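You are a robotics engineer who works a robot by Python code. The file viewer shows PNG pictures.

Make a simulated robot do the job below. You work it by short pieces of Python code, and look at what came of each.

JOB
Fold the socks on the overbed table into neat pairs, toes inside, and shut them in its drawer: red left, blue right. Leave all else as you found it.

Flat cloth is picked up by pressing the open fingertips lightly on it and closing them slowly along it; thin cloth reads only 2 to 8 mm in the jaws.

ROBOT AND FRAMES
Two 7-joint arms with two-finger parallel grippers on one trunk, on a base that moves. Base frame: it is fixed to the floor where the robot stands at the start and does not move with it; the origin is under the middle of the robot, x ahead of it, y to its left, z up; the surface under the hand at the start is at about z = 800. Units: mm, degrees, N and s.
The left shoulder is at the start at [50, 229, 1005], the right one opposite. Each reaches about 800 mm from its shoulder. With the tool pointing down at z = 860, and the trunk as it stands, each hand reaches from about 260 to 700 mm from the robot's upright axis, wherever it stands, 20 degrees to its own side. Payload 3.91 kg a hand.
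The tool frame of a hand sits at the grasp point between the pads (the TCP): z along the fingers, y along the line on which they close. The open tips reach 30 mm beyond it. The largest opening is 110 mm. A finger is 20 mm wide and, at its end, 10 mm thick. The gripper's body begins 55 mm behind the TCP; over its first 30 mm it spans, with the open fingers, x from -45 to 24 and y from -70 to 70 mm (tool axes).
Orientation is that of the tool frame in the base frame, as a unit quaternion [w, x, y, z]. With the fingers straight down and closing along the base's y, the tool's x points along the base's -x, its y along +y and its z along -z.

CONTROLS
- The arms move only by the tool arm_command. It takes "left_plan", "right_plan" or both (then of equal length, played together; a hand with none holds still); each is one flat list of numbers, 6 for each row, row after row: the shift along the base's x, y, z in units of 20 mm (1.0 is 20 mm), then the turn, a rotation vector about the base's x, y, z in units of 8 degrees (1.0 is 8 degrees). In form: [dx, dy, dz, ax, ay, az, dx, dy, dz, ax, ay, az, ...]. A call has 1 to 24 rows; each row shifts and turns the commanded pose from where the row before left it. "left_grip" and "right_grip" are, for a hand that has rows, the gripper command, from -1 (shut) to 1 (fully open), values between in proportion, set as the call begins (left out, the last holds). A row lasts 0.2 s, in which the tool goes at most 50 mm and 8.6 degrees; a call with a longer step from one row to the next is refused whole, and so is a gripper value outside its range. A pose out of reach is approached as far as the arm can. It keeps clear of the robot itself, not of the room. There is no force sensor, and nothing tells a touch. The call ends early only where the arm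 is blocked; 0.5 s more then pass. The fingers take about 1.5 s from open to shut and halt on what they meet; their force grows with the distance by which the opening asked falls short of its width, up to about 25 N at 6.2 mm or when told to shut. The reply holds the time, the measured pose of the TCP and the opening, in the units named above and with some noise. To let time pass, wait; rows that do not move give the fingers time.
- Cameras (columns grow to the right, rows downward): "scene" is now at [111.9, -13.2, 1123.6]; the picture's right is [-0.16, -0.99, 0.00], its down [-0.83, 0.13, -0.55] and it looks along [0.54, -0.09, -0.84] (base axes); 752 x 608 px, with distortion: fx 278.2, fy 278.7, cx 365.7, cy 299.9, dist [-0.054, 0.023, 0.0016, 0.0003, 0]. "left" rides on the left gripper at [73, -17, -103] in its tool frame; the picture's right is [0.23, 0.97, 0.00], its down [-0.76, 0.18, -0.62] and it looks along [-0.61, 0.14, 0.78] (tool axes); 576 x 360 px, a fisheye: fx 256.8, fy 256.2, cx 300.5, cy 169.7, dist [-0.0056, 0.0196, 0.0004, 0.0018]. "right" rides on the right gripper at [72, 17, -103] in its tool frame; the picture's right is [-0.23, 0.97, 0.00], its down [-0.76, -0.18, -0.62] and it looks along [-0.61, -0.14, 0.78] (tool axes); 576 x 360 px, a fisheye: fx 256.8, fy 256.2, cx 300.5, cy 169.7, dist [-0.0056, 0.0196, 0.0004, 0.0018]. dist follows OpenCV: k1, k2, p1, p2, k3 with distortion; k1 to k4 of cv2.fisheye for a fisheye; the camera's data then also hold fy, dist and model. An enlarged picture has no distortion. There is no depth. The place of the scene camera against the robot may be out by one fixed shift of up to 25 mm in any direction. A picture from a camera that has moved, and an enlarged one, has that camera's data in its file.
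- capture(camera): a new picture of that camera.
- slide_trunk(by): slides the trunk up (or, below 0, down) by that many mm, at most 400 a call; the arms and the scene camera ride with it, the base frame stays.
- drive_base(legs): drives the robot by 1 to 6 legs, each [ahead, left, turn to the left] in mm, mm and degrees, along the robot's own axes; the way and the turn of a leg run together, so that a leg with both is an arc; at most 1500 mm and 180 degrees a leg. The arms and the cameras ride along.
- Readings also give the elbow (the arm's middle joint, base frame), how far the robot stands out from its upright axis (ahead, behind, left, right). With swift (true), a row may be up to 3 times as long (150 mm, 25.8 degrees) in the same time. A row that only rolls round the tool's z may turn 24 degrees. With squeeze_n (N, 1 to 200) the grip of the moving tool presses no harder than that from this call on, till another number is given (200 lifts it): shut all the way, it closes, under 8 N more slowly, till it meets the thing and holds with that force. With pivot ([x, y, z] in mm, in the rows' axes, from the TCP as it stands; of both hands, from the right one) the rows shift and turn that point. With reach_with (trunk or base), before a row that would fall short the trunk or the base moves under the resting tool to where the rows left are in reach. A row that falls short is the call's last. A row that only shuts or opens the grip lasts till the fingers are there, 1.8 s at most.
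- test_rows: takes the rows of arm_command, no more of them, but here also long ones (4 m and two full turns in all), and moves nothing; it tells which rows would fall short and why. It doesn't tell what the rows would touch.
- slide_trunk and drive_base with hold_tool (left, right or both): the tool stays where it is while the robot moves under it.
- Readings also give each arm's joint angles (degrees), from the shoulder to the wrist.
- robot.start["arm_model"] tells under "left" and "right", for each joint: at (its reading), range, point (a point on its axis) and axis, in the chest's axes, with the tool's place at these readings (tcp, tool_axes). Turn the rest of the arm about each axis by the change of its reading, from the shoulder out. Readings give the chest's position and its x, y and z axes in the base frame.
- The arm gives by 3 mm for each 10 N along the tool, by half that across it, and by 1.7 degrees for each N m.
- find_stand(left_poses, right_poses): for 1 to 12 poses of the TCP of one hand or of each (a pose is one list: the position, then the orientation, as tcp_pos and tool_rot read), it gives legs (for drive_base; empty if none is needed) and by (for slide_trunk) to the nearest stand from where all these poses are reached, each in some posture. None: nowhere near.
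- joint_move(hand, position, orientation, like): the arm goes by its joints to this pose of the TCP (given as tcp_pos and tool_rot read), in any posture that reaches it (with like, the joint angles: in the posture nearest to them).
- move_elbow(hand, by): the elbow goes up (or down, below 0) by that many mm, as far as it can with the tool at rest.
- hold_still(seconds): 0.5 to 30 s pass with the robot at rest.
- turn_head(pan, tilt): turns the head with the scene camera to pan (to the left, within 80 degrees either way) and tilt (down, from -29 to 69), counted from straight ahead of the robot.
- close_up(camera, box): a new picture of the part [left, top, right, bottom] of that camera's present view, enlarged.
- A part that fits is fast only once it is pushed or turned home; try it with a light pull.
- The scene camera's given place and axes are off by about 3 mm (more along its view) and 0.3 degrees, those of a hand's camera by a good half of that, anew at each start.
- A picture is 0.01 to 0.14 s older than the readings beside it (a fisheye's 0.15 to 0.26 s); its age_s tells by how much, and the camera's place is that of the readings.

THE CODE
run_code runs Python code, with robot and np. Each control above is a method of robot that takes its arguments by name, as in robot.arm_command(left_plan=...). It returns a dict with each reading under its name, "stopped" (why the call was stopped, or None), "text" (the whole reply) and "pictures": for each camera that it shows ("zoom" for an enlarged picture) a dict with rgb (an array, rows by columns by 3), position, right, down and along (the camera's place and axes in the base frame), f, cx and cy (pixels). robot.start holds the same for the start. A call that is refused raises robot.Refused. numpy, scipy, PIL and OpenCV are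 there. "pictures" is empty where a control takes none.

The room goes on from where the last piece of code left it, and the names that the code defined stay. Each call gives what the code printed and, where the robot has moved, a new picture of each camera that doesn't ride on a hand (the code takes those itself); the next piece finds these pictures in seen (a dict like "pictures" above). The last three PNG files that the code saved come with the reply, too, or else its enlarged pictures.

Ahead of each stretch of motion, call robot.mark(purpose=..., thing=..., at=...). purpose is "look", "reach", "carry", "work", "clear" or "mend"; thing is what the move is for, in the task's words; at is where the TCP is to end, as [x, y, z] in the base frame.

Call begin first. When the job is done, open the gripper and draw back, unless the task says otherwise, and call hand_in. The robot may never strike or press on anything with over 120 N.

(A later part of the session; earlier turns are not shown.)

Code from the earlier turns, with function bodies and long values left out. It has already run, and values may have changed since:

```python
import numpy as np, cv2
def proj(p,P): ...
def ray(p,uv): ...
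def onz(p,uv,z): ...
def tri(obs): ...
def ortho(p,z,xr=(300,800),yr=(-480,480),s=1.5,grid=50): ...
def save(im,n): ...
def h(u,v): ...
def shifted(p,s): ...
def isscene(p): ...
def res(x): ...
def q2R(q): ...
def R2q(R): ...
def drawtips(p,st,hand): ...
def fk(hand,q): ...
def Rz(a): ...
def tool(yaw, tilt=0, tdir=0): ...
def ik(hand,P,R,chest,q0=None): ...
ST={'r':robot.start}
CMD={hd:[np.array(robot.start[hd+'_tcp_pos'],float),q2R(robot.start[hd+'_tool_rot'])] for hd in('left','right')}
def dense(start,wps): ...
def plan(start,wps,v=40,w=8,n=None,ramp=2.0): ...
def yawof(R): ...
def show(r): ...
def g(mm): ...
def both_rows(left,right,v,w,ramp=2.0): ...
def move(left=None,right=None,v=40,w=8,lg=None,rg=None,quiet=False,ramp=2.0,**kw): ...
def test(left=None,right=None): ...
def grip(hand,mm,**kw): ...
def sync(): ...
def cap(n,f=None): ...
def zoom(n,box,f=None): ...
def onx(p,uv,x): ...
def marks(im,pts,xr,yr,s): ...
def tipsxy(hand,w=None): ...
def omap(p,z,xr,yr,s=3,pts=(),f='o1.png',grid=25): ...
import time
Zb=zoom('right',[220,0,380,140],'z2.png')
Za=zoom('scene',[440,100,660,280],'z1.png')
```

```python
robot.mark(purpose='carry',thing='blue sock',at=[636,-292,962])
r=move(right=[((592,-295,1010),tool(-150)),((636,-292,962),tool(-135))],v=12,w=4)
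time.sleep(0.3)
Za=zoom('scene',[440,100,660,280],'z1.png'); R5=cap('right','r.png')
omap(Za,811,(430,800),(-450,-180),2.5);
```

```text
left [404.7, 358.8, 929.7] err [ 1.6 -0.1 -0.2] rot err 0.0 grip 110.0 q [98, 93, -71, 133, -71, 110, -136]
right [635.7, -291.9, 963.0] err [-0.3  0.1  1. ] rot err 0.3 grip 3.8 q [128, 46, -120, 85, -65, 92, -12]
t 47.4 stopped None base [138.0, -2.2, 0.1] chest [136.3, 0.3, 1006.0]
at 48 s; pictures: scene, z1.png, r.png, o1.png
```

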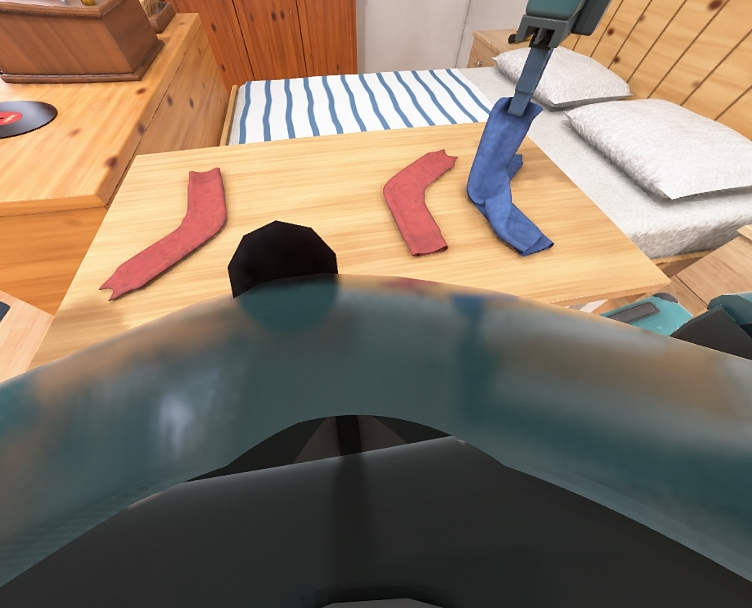

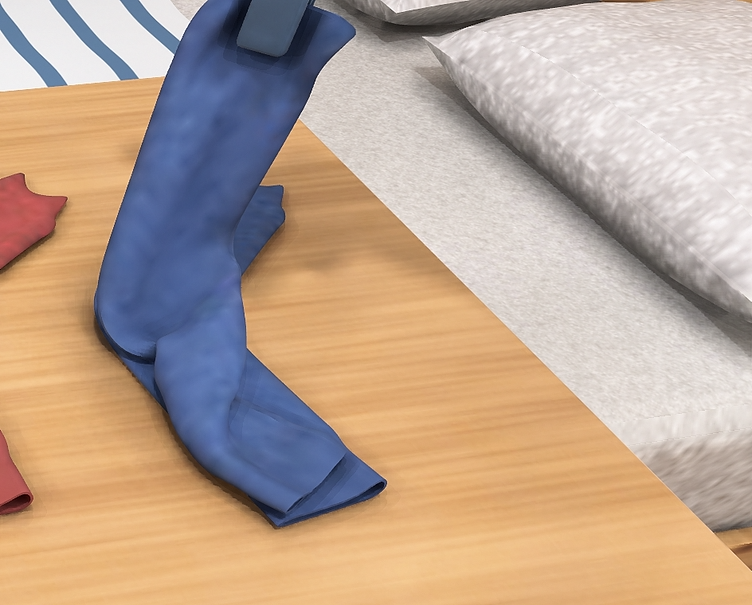

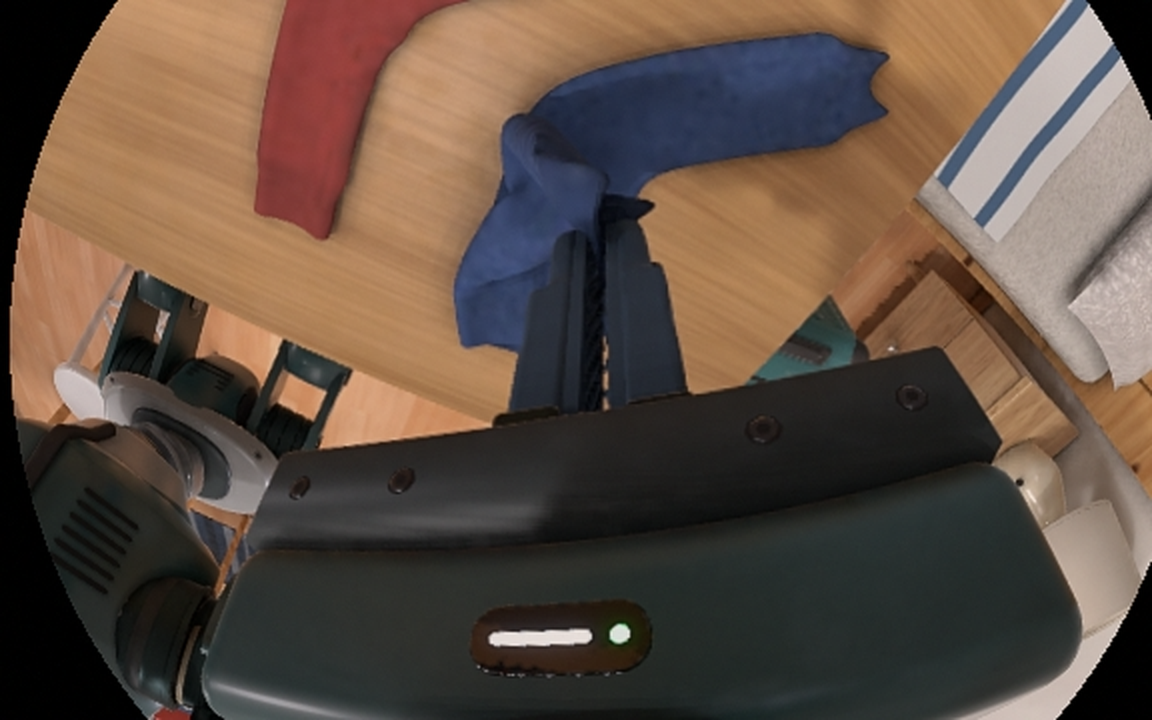

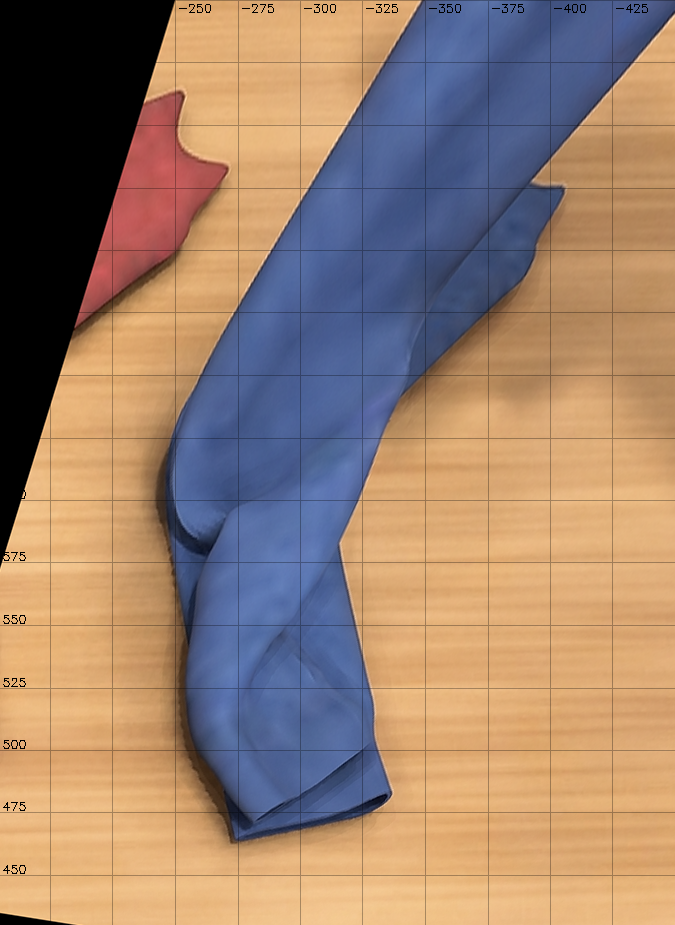

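```python
robot.mark(purpose='carry',thing='blue sock',at=[692,-342,866])
r=move(right=[((662,-310,915),tool(-133)),((692,-342,866),tool(-133))],v=12,w=4)
time.sleep(0.3)
Za=zoom('scene',[440,100,660,280],'z1.png'); R5=cap('right','r.png')
omap(Za,811,(430,800),(-450,-180),2.5);
```

```text
left [404.7, 358.7, 929.7] err [ 1.6 -0.2 -0.2] rot err 0.0 grip 110.0 q [98, 93, -71, 133, -71, 110, -136]
right [690.2, -343.9, 866.0] err [-1.8 -1.9  0. ] rot err 0.2 grip 3.8 q [114, 44, -123, 71, -69, 82, -26]
t 50.3 stopped None base [138.0, -2.2, 0.1] chest [136.3, 0.2, 1005.4]
at 50 s; pictures: scene, z1.png, r.png, o1.png
```

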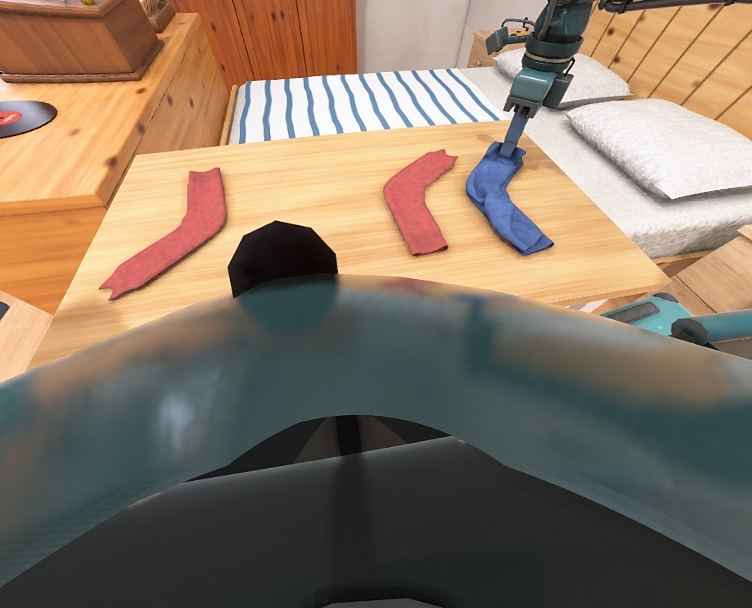

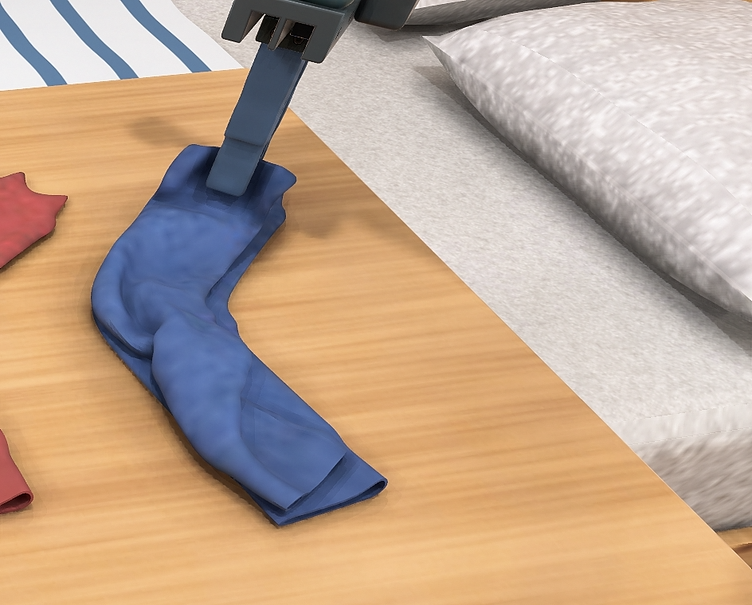

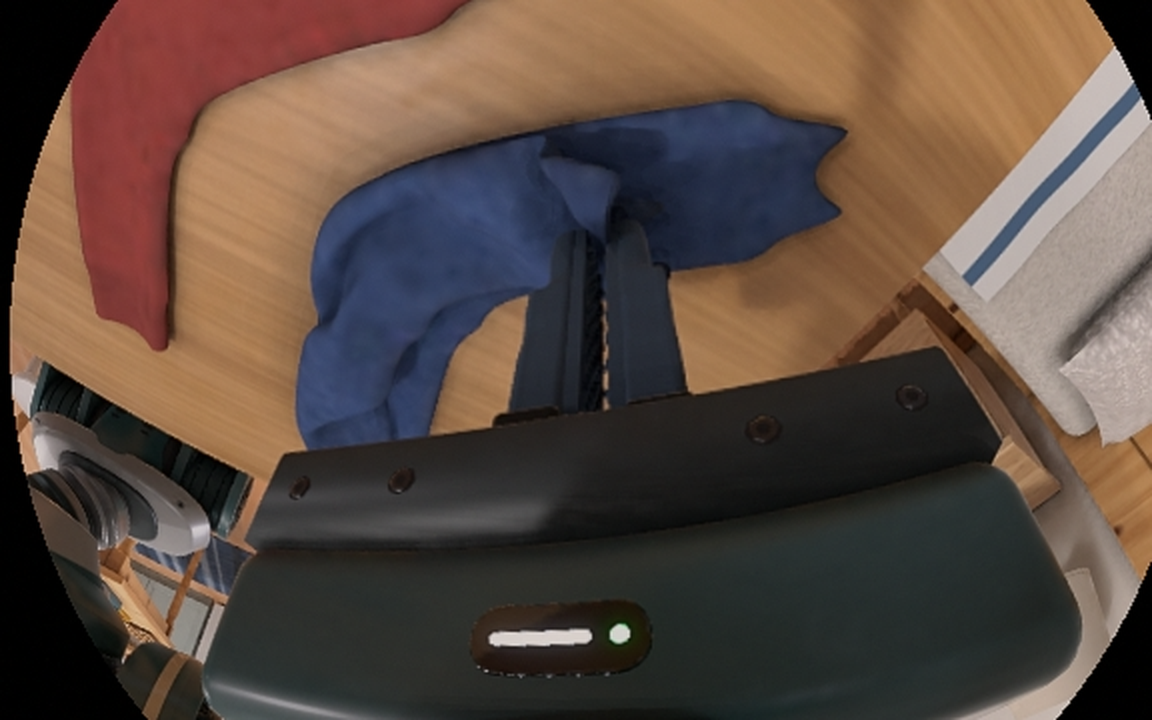

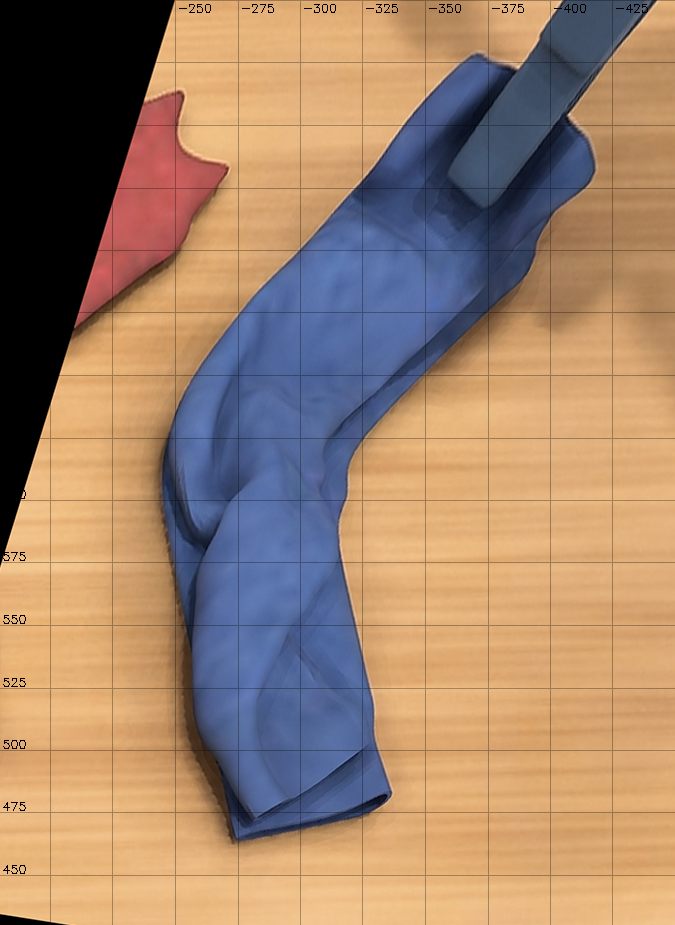

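```python
robot.mark(purpose='carry',thing='blue sock',at=[708,-360,839])
r=move(right=[((702,-354,850),tool(-133)),((709,-360,838),tool(-133))],v=12,w=4)
robot.mark(purpose='clear',thing='blue sock',at=[735,-386,858])
r=move(right=[((724,-374,837),tool(-133))],v=10,rg=40,ramp=1)
r=move(right=[((733,-384,862),tool(-133))],v=14)
Za=zoom('scene',[440,100,660,280],'z1.png'); R5=cap('right','r.png')
omap(R5,808,(600,800),(-450,-250),4,tipsxy('right'));
```

```text
left [404.7, 358.7, 929.7] err [ 1.6 -0.2 -0.2] rot err 0.0 grip 110.0 q [98, 93, -71, 133, -71, 110, -136]
right [708.4, -360.7, 838.7] err [-0.6 -0.7  0.7] rot err 0.2 grip 3.7 q [109, 42, -122, 64, -69, 80, -31]
t 51.5 stopped None base [138.0, -2.2, 0.1] chest [136.3, 0.2, 1005.4]
left [404.7, 358.7, 929.7] err [ 1.6 -0.2 -0.2] rot err 0.0 grip 110.0 q [98, 93, -71, 133, -71, 110, -136]
right [723.2, -376.2, 838.2] err [-0.8 -2.2  1.2] rot err 0.2 grip 39.8 q [107, 40, -122, 56, -68, 81, -36]
t 52.5 stopped None base [138.0, -2.2, 0.1] chest [136.2, 0.2, 1005.4]
left [404.7, 358.8, 929.7] err [ 1.6 -0.1 -0.2] rot err 0.0 grip 110.0 q [98, 93, -71, 133, -71, 110, -136]
right [732.3, -385.1, 862.3] err [-0.7 -1.1  0.3] rot err 0.2 grip 39.7 q [108, 38, -121, 50, -67, 85, -40]
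t 53.6 stopped None base [138.0, -2.2, 0.1] chest [136.2, 0.3, 1005.4]
at 54 s; pictures: scene, z1.png, r.png, o1.png
```

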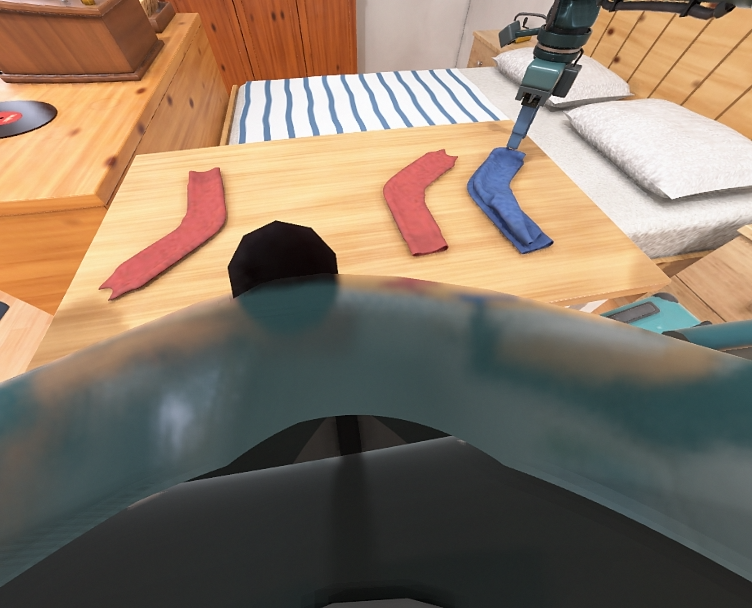

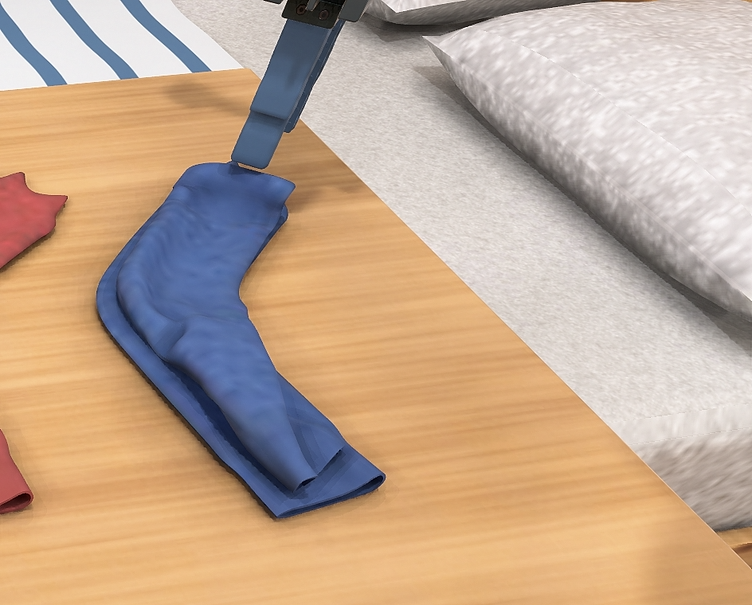

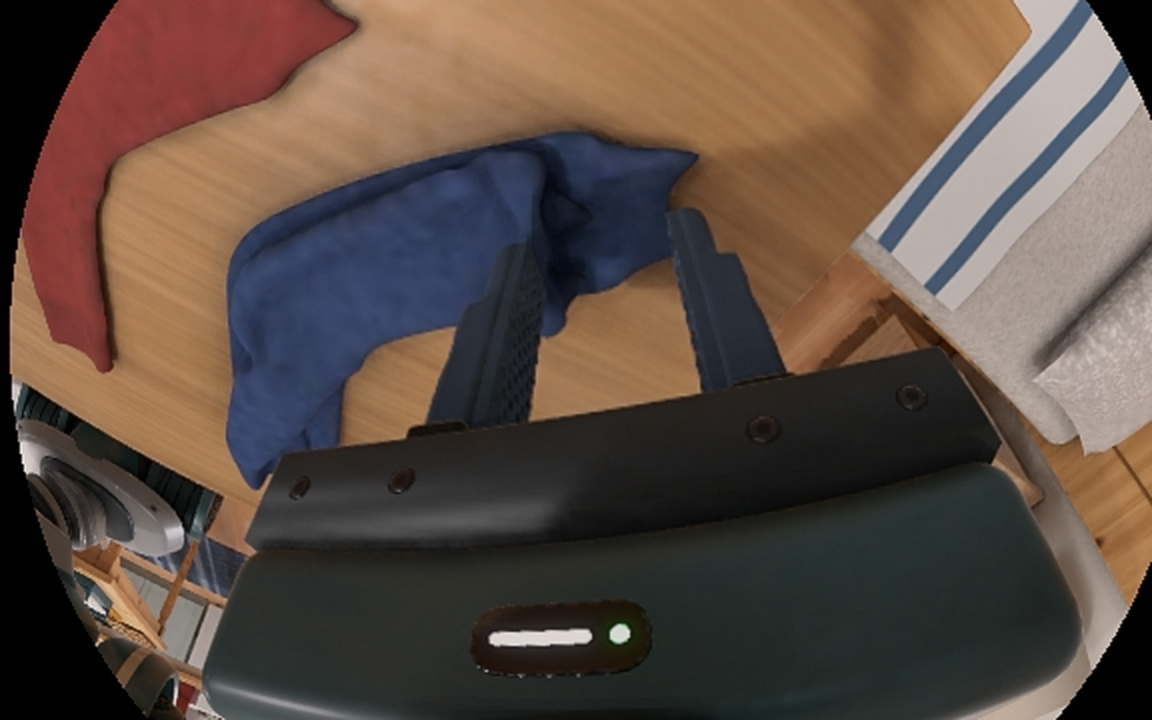

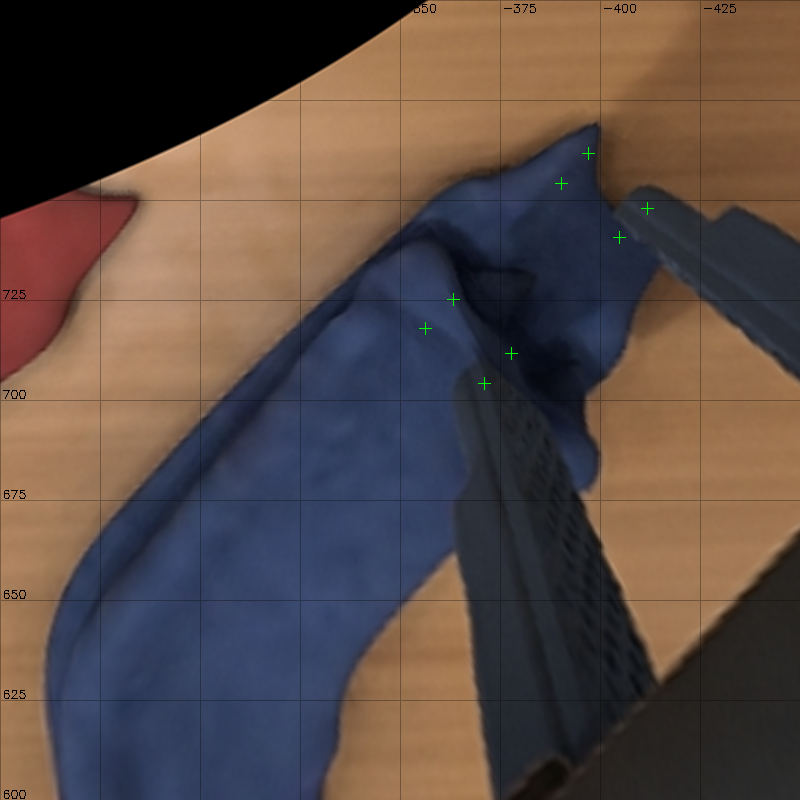

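```python
zoom('right',[220,50,370,190],'z1.png'); Zs=zoom('scene',[455,135,565,262],'z2.png')
omap(Zs,811,(440,800),(-440,-220),3);
```

```text
at 54 s; pictures: z1.png, z2.png, o1.png
```

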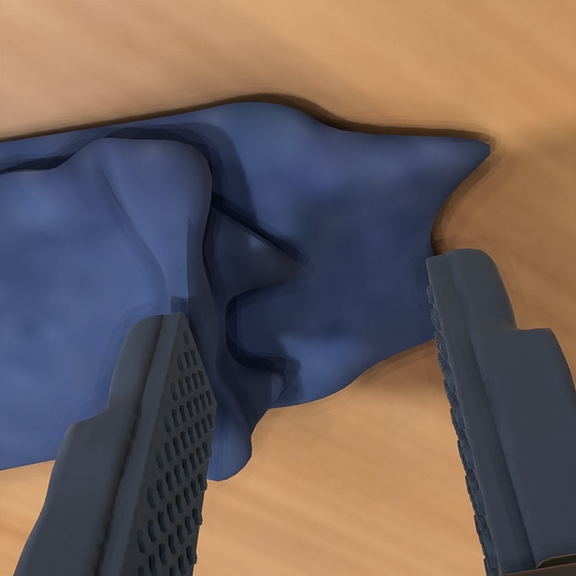

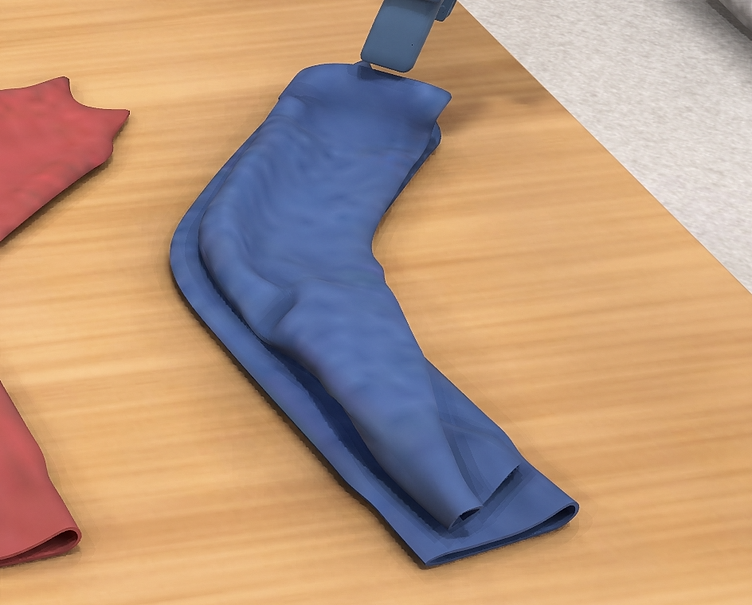

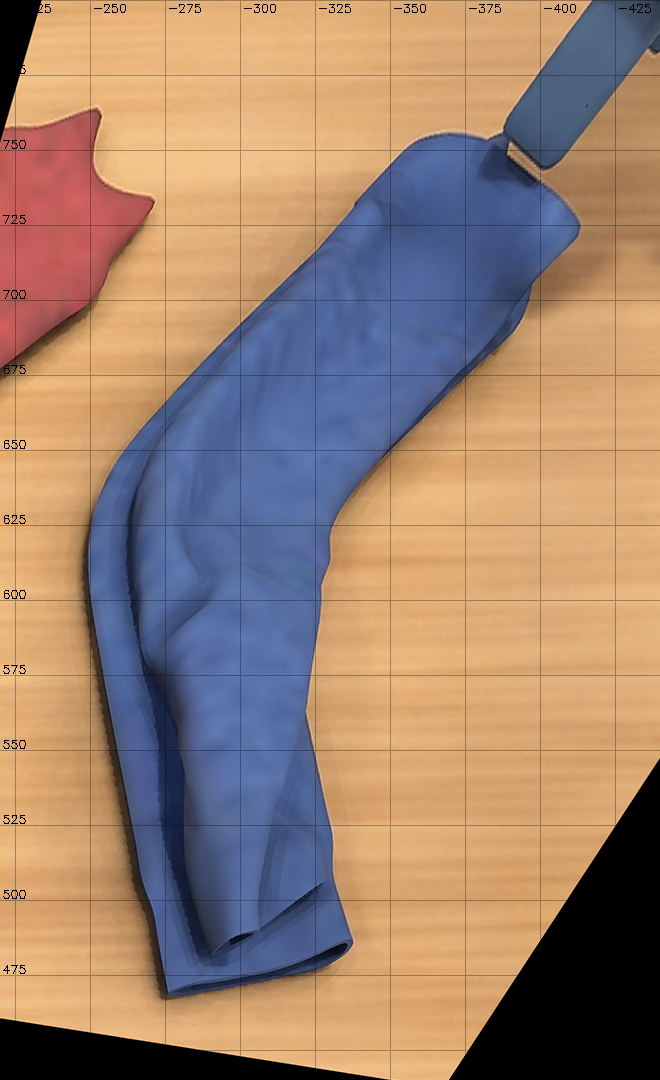

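```python
Zb=zoom('right',[220,50,370,190])
def tl(P,hand='right'):
    p=np.array(ST['r'][hand+'_tcp_pos']); R=q2R(ST['r'][hand+'_tool_rot']); return ((np.asarray(P)-p)@R).round(1)
for nm,uv,z in (('tail notch',(228,310),809),('tip up',(300,268),809),('tip base',(213,195),809),('tip low',(297,370),810),('mate notch',(432,250),803),('mate tip',(490,147),803),
                ('ridge top',(190,290),828),('ridge outer',(207,290),822),('ridge corner',(200,150),822),('ridge far corner',(235,475),824),('ridge inner foot',(150,270),812)):
    P=onz(Zb,uv,z); print(nm,P.round(1),tl(P))
print(tri([(Zb,(235,478)),(Zs,(450,97))]))
print(tri([(Zb,(195,145)),(Zs,(303,70))]))
```

```text
tail notch [ 716.6 -377.5  809. ] [ -5.  -16.5  53.3]
tip up [ 732.  -384.5  809. ] [ 0.4 -0.6 53.3]
tip base [ 735.1 -363.5  809. ] [ 17.9 -12.6  53.3]
tip low [ 713.2 -396.1  810. ] [-20.9  -6.4  52.4]
mate notch [ 747.1 -405.4  803. ] [-4.5 24.8 59.3]
mate tip [ 768.5 -401.7  803. ] [12.8 37.9 59.2]
ridge top [ 725.6 -366.3  828. ] [  9.4 -17.6  34.3]
ridge outer [ 724.4 -369.7  822. ] [  6.  -16.2  40.3]
ridge corner [ 745.2 -356.6  822. ] [29.8 -9.9 40.2]
ridge far corner [ 692.4 -394.7  824. ] [-34.1 -22.6  38.5]
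ridge inner foot [ 717.1 -360.5  812. ] [  7.9 -27.8  50.3]
(array([ 695.42376053, -392.20029796,  827.47496455]), [np.float64(1.8), np.float64(1.8)])
(array([ 744.10249656, -354.61902793,  815.52371613]), [np.float64(1.6), np.float64(1.6)])
at 54 s; pictures: 105_zoom.png
```

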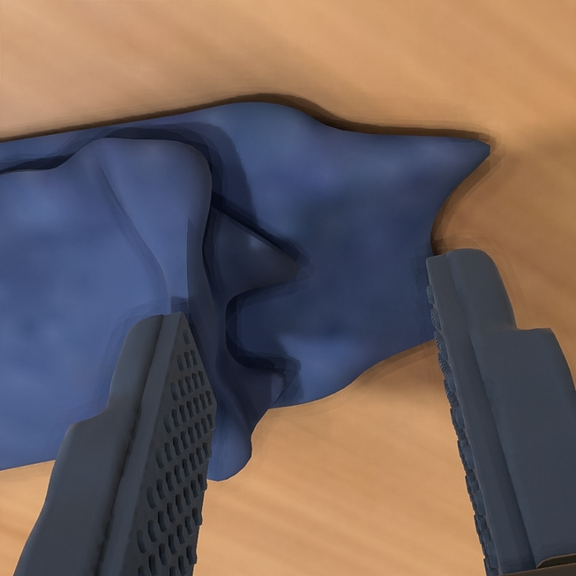

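```python
def u(a): return np.array([np.cos(np.radians(a)),np.sin(np.radians(a)),0.])
p0=CMD['right'][0].copy(); R0_=CMD['right'][1]
c=p0+R0_@np.array([3,-20,0]); print(c)
Rt=tool(-133,0.7,-43)   # fingers lean outward a hair: the inner finger is the lower one
robot.mark(purpose='mend',thing='blue sock (pleated toe)',at=[c[0],c[1],831])
r=move(right=[((c[0],c[1],863),Rt),((c[0],c[1],841),Rt)],v=12,rg=18)
zoom('right',[220,50,370,190],'z1.png')
grip('right',8)
r=move(right=[((c[0],c[1],831),Rt)],v=8)
zoom('right',[220,50,370,190],'z2.png');
```

```text
[ 720.41892105 -368.16597169  862.        ]
left [404.7, 358.8, 929.7] err [ 1.6 -0.1 -0.2] rot err 0.0 grip 110.0 q [98, 93, -71, 133, -71, 110, -136]
right [719.1, -369.4, 841.8] err [-1.3 -1.2  0.8] rot err 0.3 grip 17.8 q [108, 41, -121, 60, -69, 81, -34]
t 54.9 stopped None base [138.0, -2.2, 0.1] chest [136.3, 0.3, 1005.4]
right grip 7.4 [719.0, -369.5, 841.9] t 55.9 None
left [404.3, 358.9, 929.9] err [1.2 0.  0. ] rot err 0.0 grip 110.0 q [98, 93, -70, 133, -70, 110, -136]
right [717.7, -369.4, 834.6] err [-2.7 -1.2  3.6] rot err 0.3 grip 7.4 q [109, 40, -124, 60, -67, 79, -34]
t 56.8 stopped None base [138.0, -2.2, 0.1] chest [136.4, 0.5, 1002.2]
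at 57 s; pictures: scene, z1.png, z2.png
```

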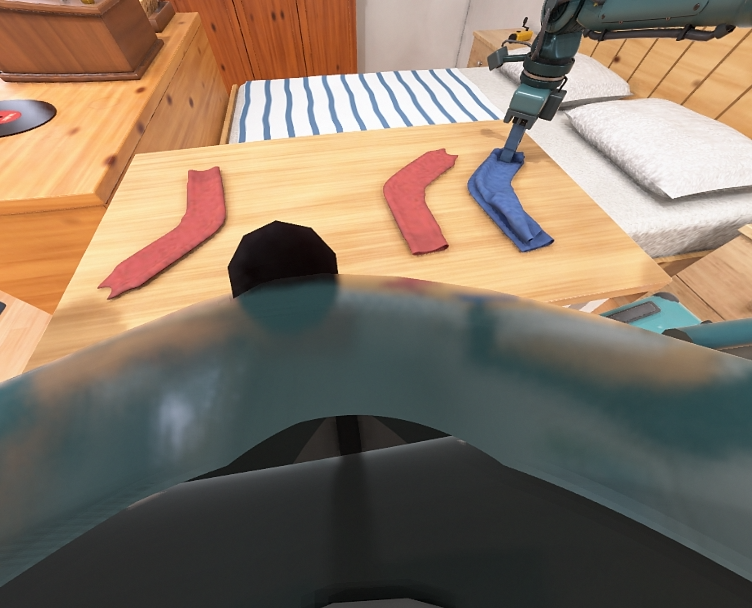

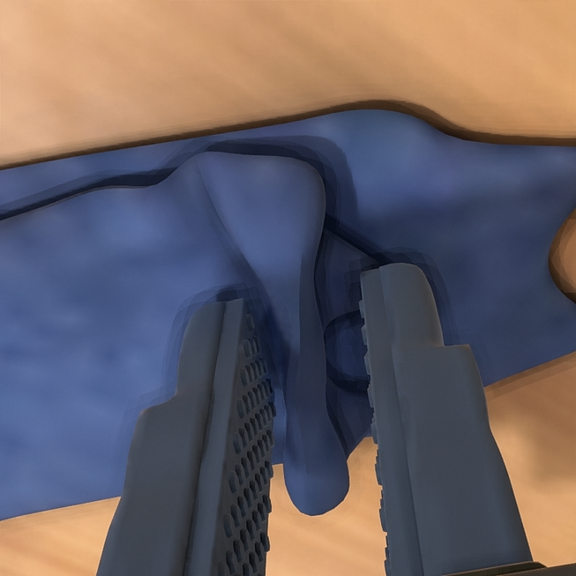

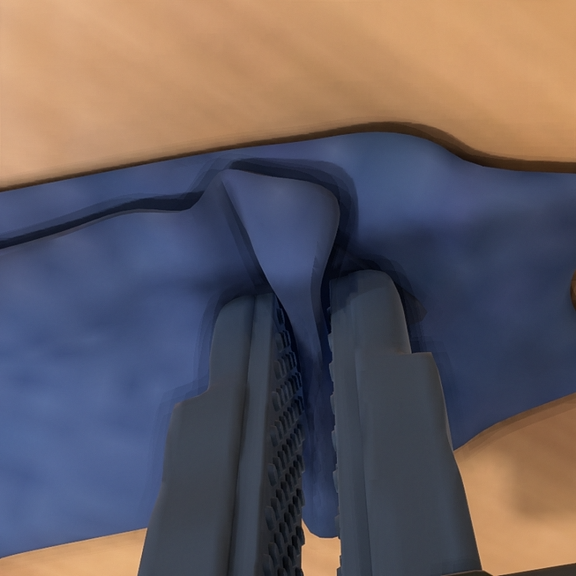

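```python
def rows(hand,steps,grip_mm=None,**kw):
    # steps: list of xyz shifts in mm
    pl=[]; 
    for s in steps: pl+=list(np.array(s)/20)+[0,0,0]
    a={hand+'_plan':pl}
    if grip_mm is not None: a[hand+'_grip']=g(grip_mm)
    r=robot.arm_command(**a,**kw); CMD[hand][0]=CMD[hand][0]+np.sum(steps,0); show(r); return r
d=u(-43)
robot.mark(purpose='mend',thing='blue sock (pleated toe)',at=list(CMD['right'][0]+d*21))
r=rows('right',[d*10+[0,0,1],d*7.5,d*3.5],grip_mm=50)
zoom('right',[220,50,400,190],'z2.png'); Zs=zoom('scene',[455,135,565,262],'z1.png')
```

```text
left [404.4, 359.0, 929.7] err [ 1.3  0.1 -0.2] rot err 0.0 grip 110.0 q [98, 93, -70, 133, -70, 110, -136]
right [733.9, -383.9, 834.1] err [-1.9 -1.4  2.1] rot err 0.4 grip 50.5 q [106, 38, -123, 51, -66, 80, -39]
t 57.7 stopped None base [138.0, -2.2, 0.1] chest [136.5, 0.7, 1002.2]
at 58 s; pictures: scene, z2.png, z1.png
```

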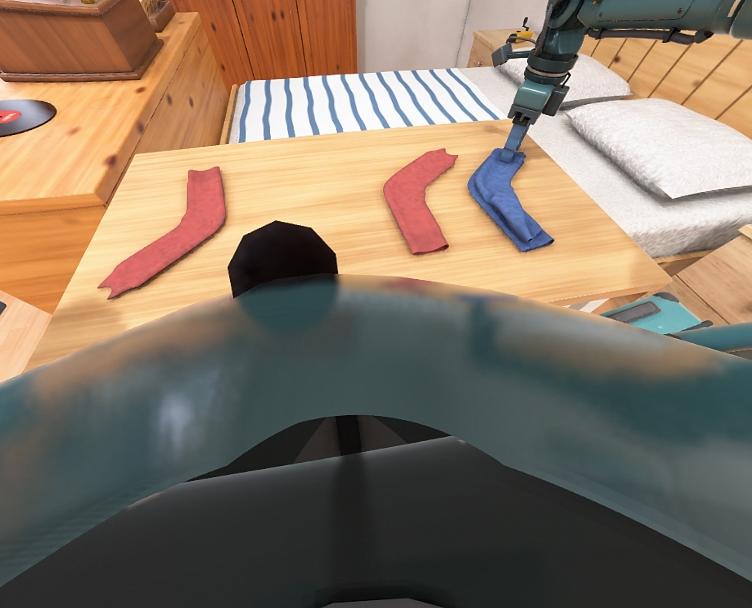

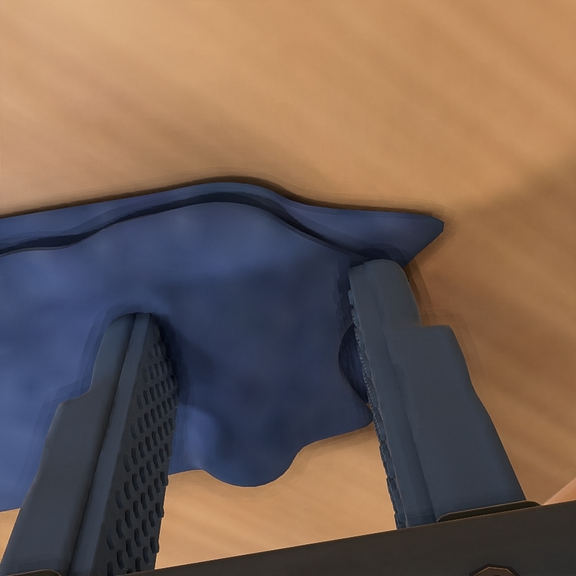

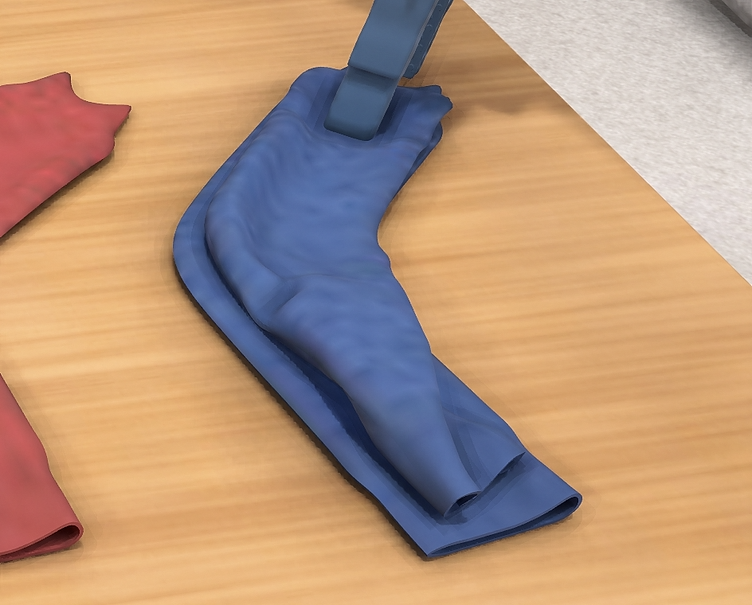

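```python
pm=np.array(ST['r']['right_tcp_pos']); pc=CMD['right'][0].copy()
tip=pc+d*17+CMD['right'][1]@np.array([-3,0,0]); 
Rg=tool(-133,7,137)
P=tip-Rg@np.array([0,0,30.]); P[2]=830
print(P)
robot.mark(purpose='reach',thing='blue socks (toes)',at=list(P))
r=move(right=[((pc[0],pc[1],848),tool(-133)),((P[0],P[1],851),Rg)],v=12)
r=move(right=[((P[0],P[1],849),Rg)],v=12,rg=42,quiet=True)
Zb=zoom('right',[220,50,400,190],'z1.png')
omap(cap('right'),805,(620,800),(-450,-270),4,tipsxy('right'));
```

```text
[ 748.83825449 -398.76941125  830.        ]
left [404.6, 358.7, 929.8] err [ 1.5 -0.2 -0.1] rot err 0.0 grip 110.0 q [98, 93, -70, 133, -70, 110, -136]
right [747.3, -398.5, 851.2] err [-1.5  0.3  0.2] rot err 0.3 grip 50.2 q [98, 26, -119, 18, -60, 95, -56]
t 59.1 stopped None base [138.0, -2.2, 0.1] chest [136.8, 0.4, 1002.1]
at 60 s; pictures: scene, z1.png, o1.png
```

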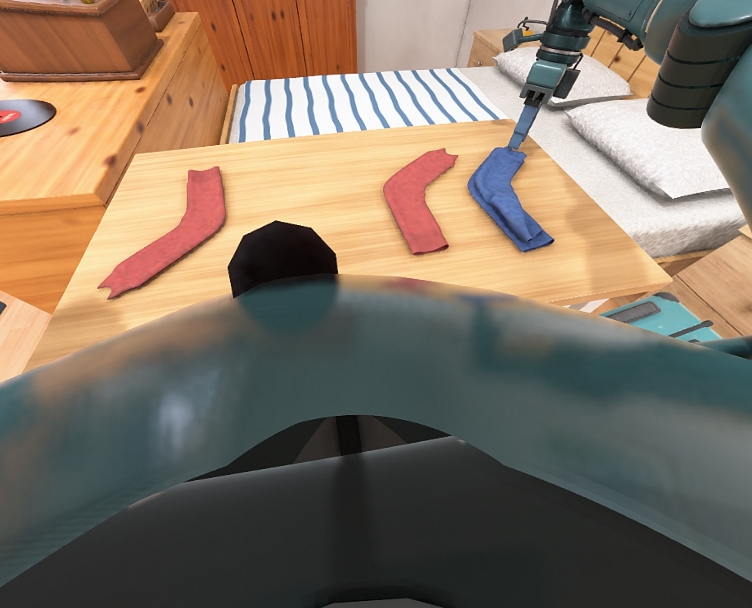

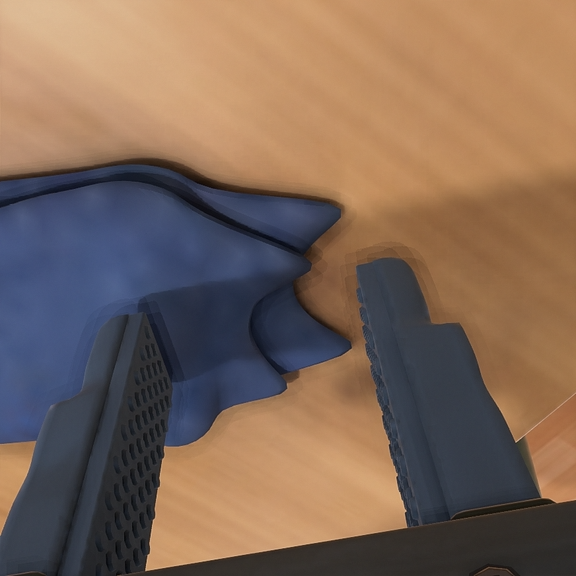

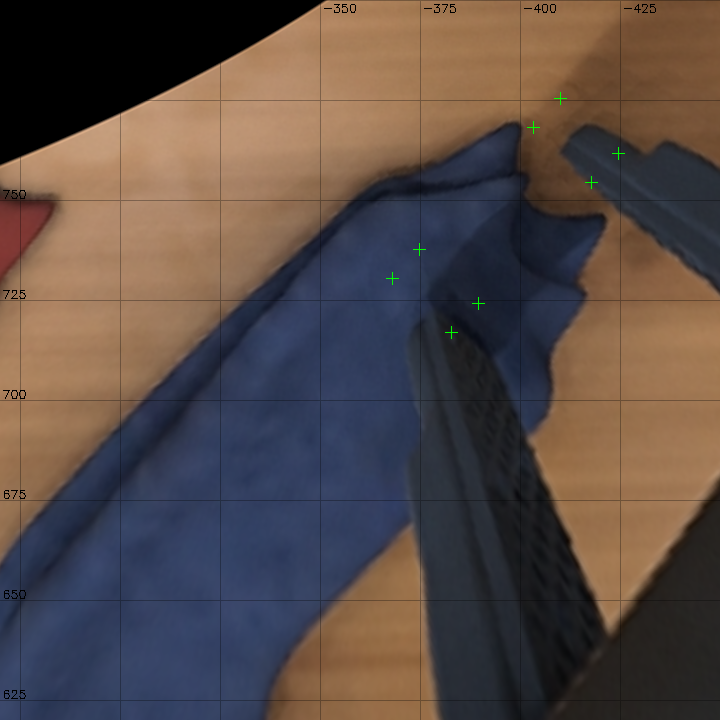

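```python
P=CMD['right'][0]-d*7; P[2]=830
robot.mark(purpose='reach',thing='blue socks (toes)',at=list(P))
r=move(right=[((P[0],P[1],842),Rg),(P,Rg)],v=8)
zoom('right',[220,50,400,190],'z1.png')
yin=-Rg[:,1]*np.sign(Rg[:,1]@d); print(yin)
r=rows('right',[yin*1.6]*11,grip_mm=0,squeeze_n=7)
zoom('right',[220,50,400,190],'z2.png'); Zs=zoom('scene',[455,135,565,262],'z3.png')
```

```text
left [404.3, 358.9, 929.7] err [ 1.2  0.  -0.2] rot err 0.0 grip 110.0 q [98, 93, -70, 133, -70, 110, -136]
right [742.6, -396.8, 833.8] err [-1.1 -2.8  3.8] rot err 0.3 grip 42.0 q [99, 30, -119, 28, -60, 91, -52]
t 61.2 stopped None base [138.0, -2.2, 0.1] chest [136.4, 0.7, 1002.2]
[-0.7259023   0.67691485  0.12186934]
left [404.5, 358.9, 929.7] err [ 1.4  0.  -0.2] rot err 0.0 grip 110.0 q [98, 93, -70, 133, -70, 110, -136]
right [728.1, -383.1, 833.1] err [-2.8 -1.   1. ] rot err 0.3 grip 5.4 q [102, 35, -120, 42, -61, 88, -45]
t 63.8 stopped None base [138.0, -2.2, 0.1] chest [136.7, 0.6, 1002.1]
at 64 s; pictures: scene, z1.png, z2.png, z3.png
```

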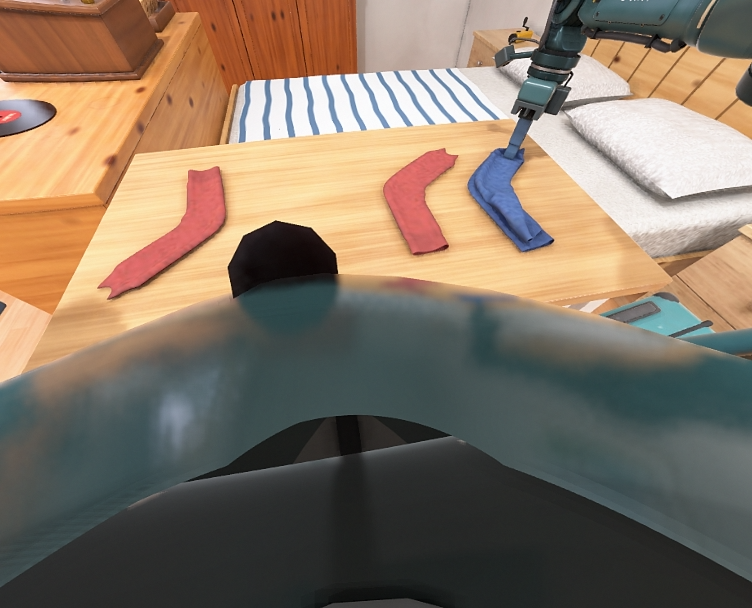

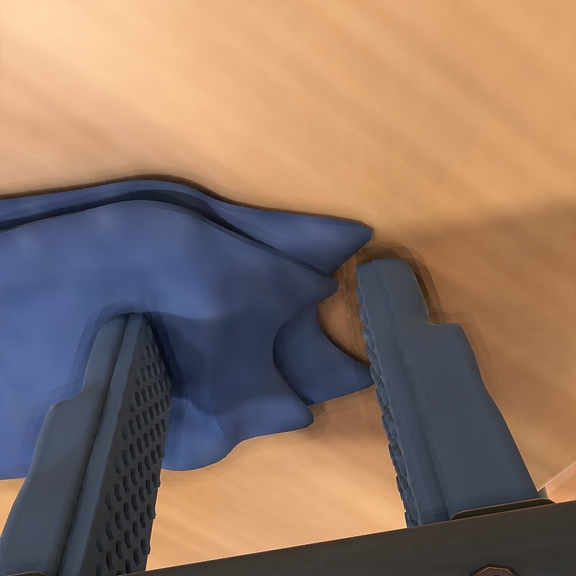

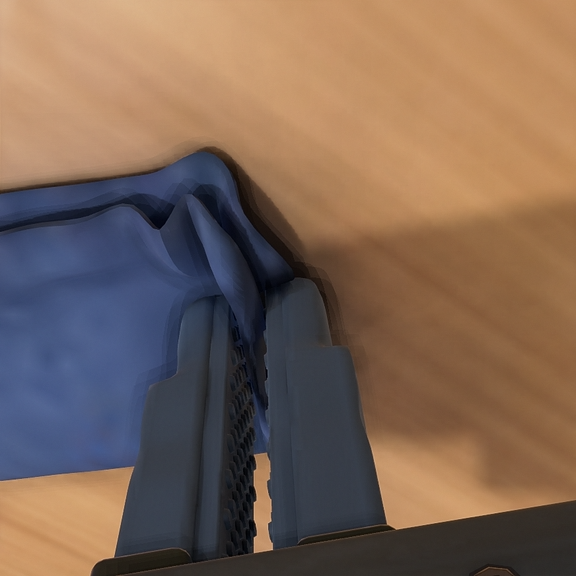

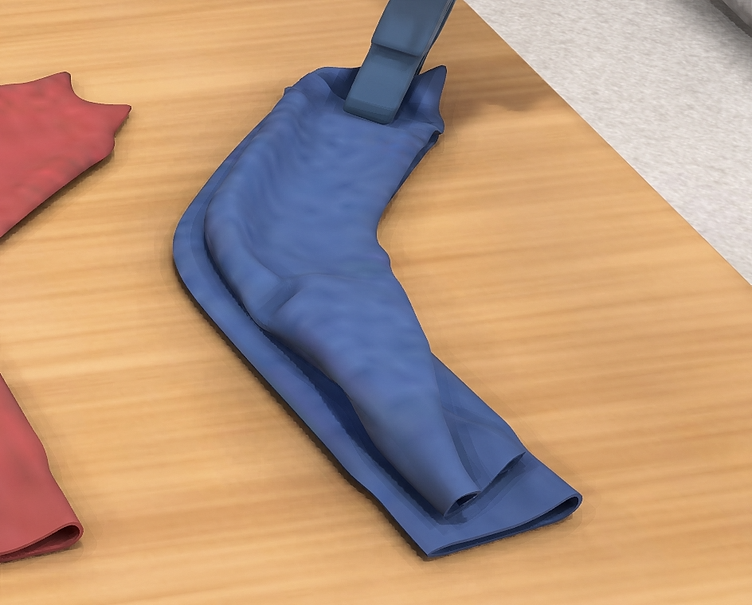

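```python
def tipw(p,R): return (np.array(p,float)-R@np.array([0,0,30.]),R)
robot.mark(purpose='work',thing='blue socks (fold the toes in)',at=[695,-348,888])
r=move(right=[tipw((720,-374,830),tool(-133,3,137)),tipw((696,-349,858),tool(-127,5,-35))],v=14,w=4,rg=0,squeeze_n=20)
zoom('right',[200,40,400,200],'z2.png'); Zs=zoom('scene',[445,115,575,262],'z3.png')
```

```text
left [404.7, 358.8, 929.7] err [ 1.6 -0.1 -0.2] rot err 0.0 grip 110.0 q [98, 93, -71, 133, -71, 110, -136]
right [693.6, -349.3, 887.9] err [-0.3 -1.8  0. ] rot err 0.3 grip 4.9 q [118, 45, -124, 74, -72, 81, -30]
t 66.0 stopped None base [138.0, -2.2, 0.1] chest [135.8, 1.0, 1003.5]
at 66 s; pictures: scene, z2.png, z3.png
```

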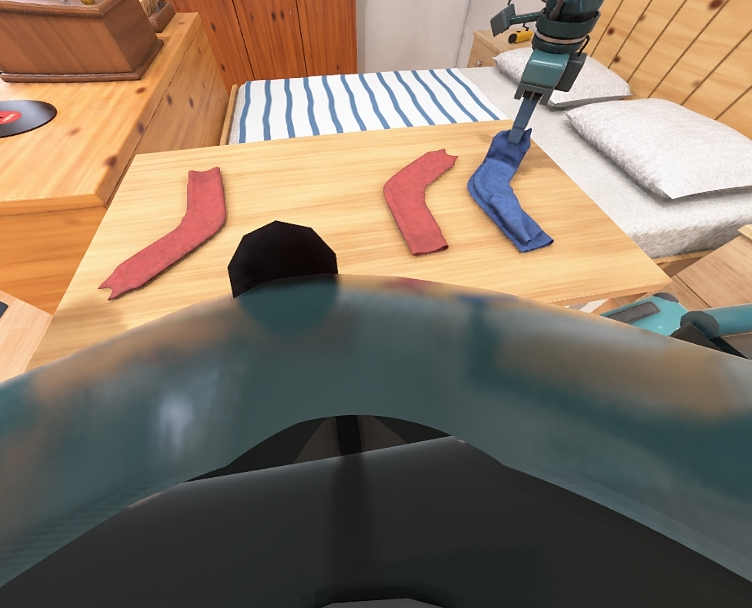

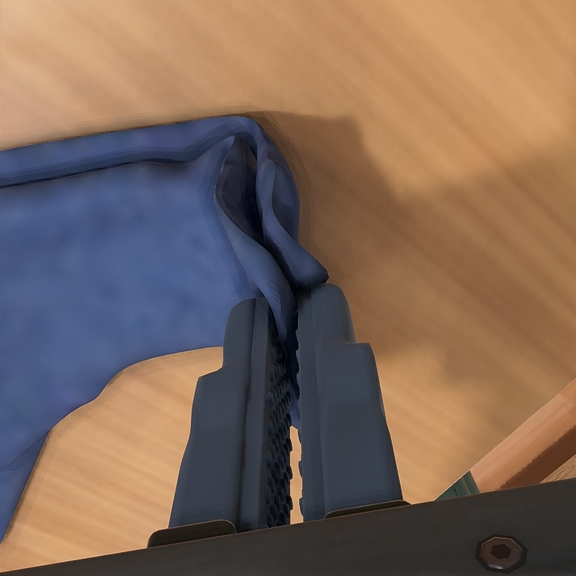

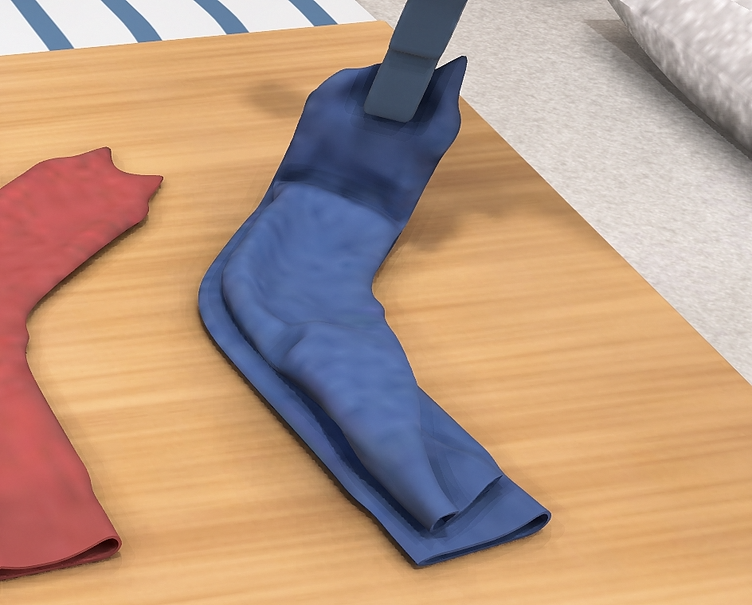

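```python
Re=tool(-116,15,-26)
robot.mark(purpose='work',thing='blue socks (fold the toes in)',at=[638,-313,853])
r=move(right=[tipw((672,-330,856),tool(-121,10,-30)),tipw((652,-319,840),Re),tipw((645,-316,824),Re)],v=14,w=4)
zoom('right',[200,40,400,200],'z2.png'); Zs=zoom('scene',[445,115,575,262],'z3.png')
omap(Zs,815,(440,760),(-420,-220),3);
```

```text
left [404.7, 358.7, 929.7] err [ 1.6 -0.2 -0.2] rot err 0.0 grip 110.0 q [98, 93, -71, 133, -71, 110, -136]
right [636.5, -314.3, 852.8] err [-1.5 -1.7 -0.2] rot err 0.4 grip 4.8 q [120, 55, -124, 103, -90, 73, -19]
t 68.2 stopped None base [138.0, -2.2, 0.1] chest [137.3, 1.4, 1004.4]
at 68 s; pictures: scene, z2.png, z3.png, o1.png
```

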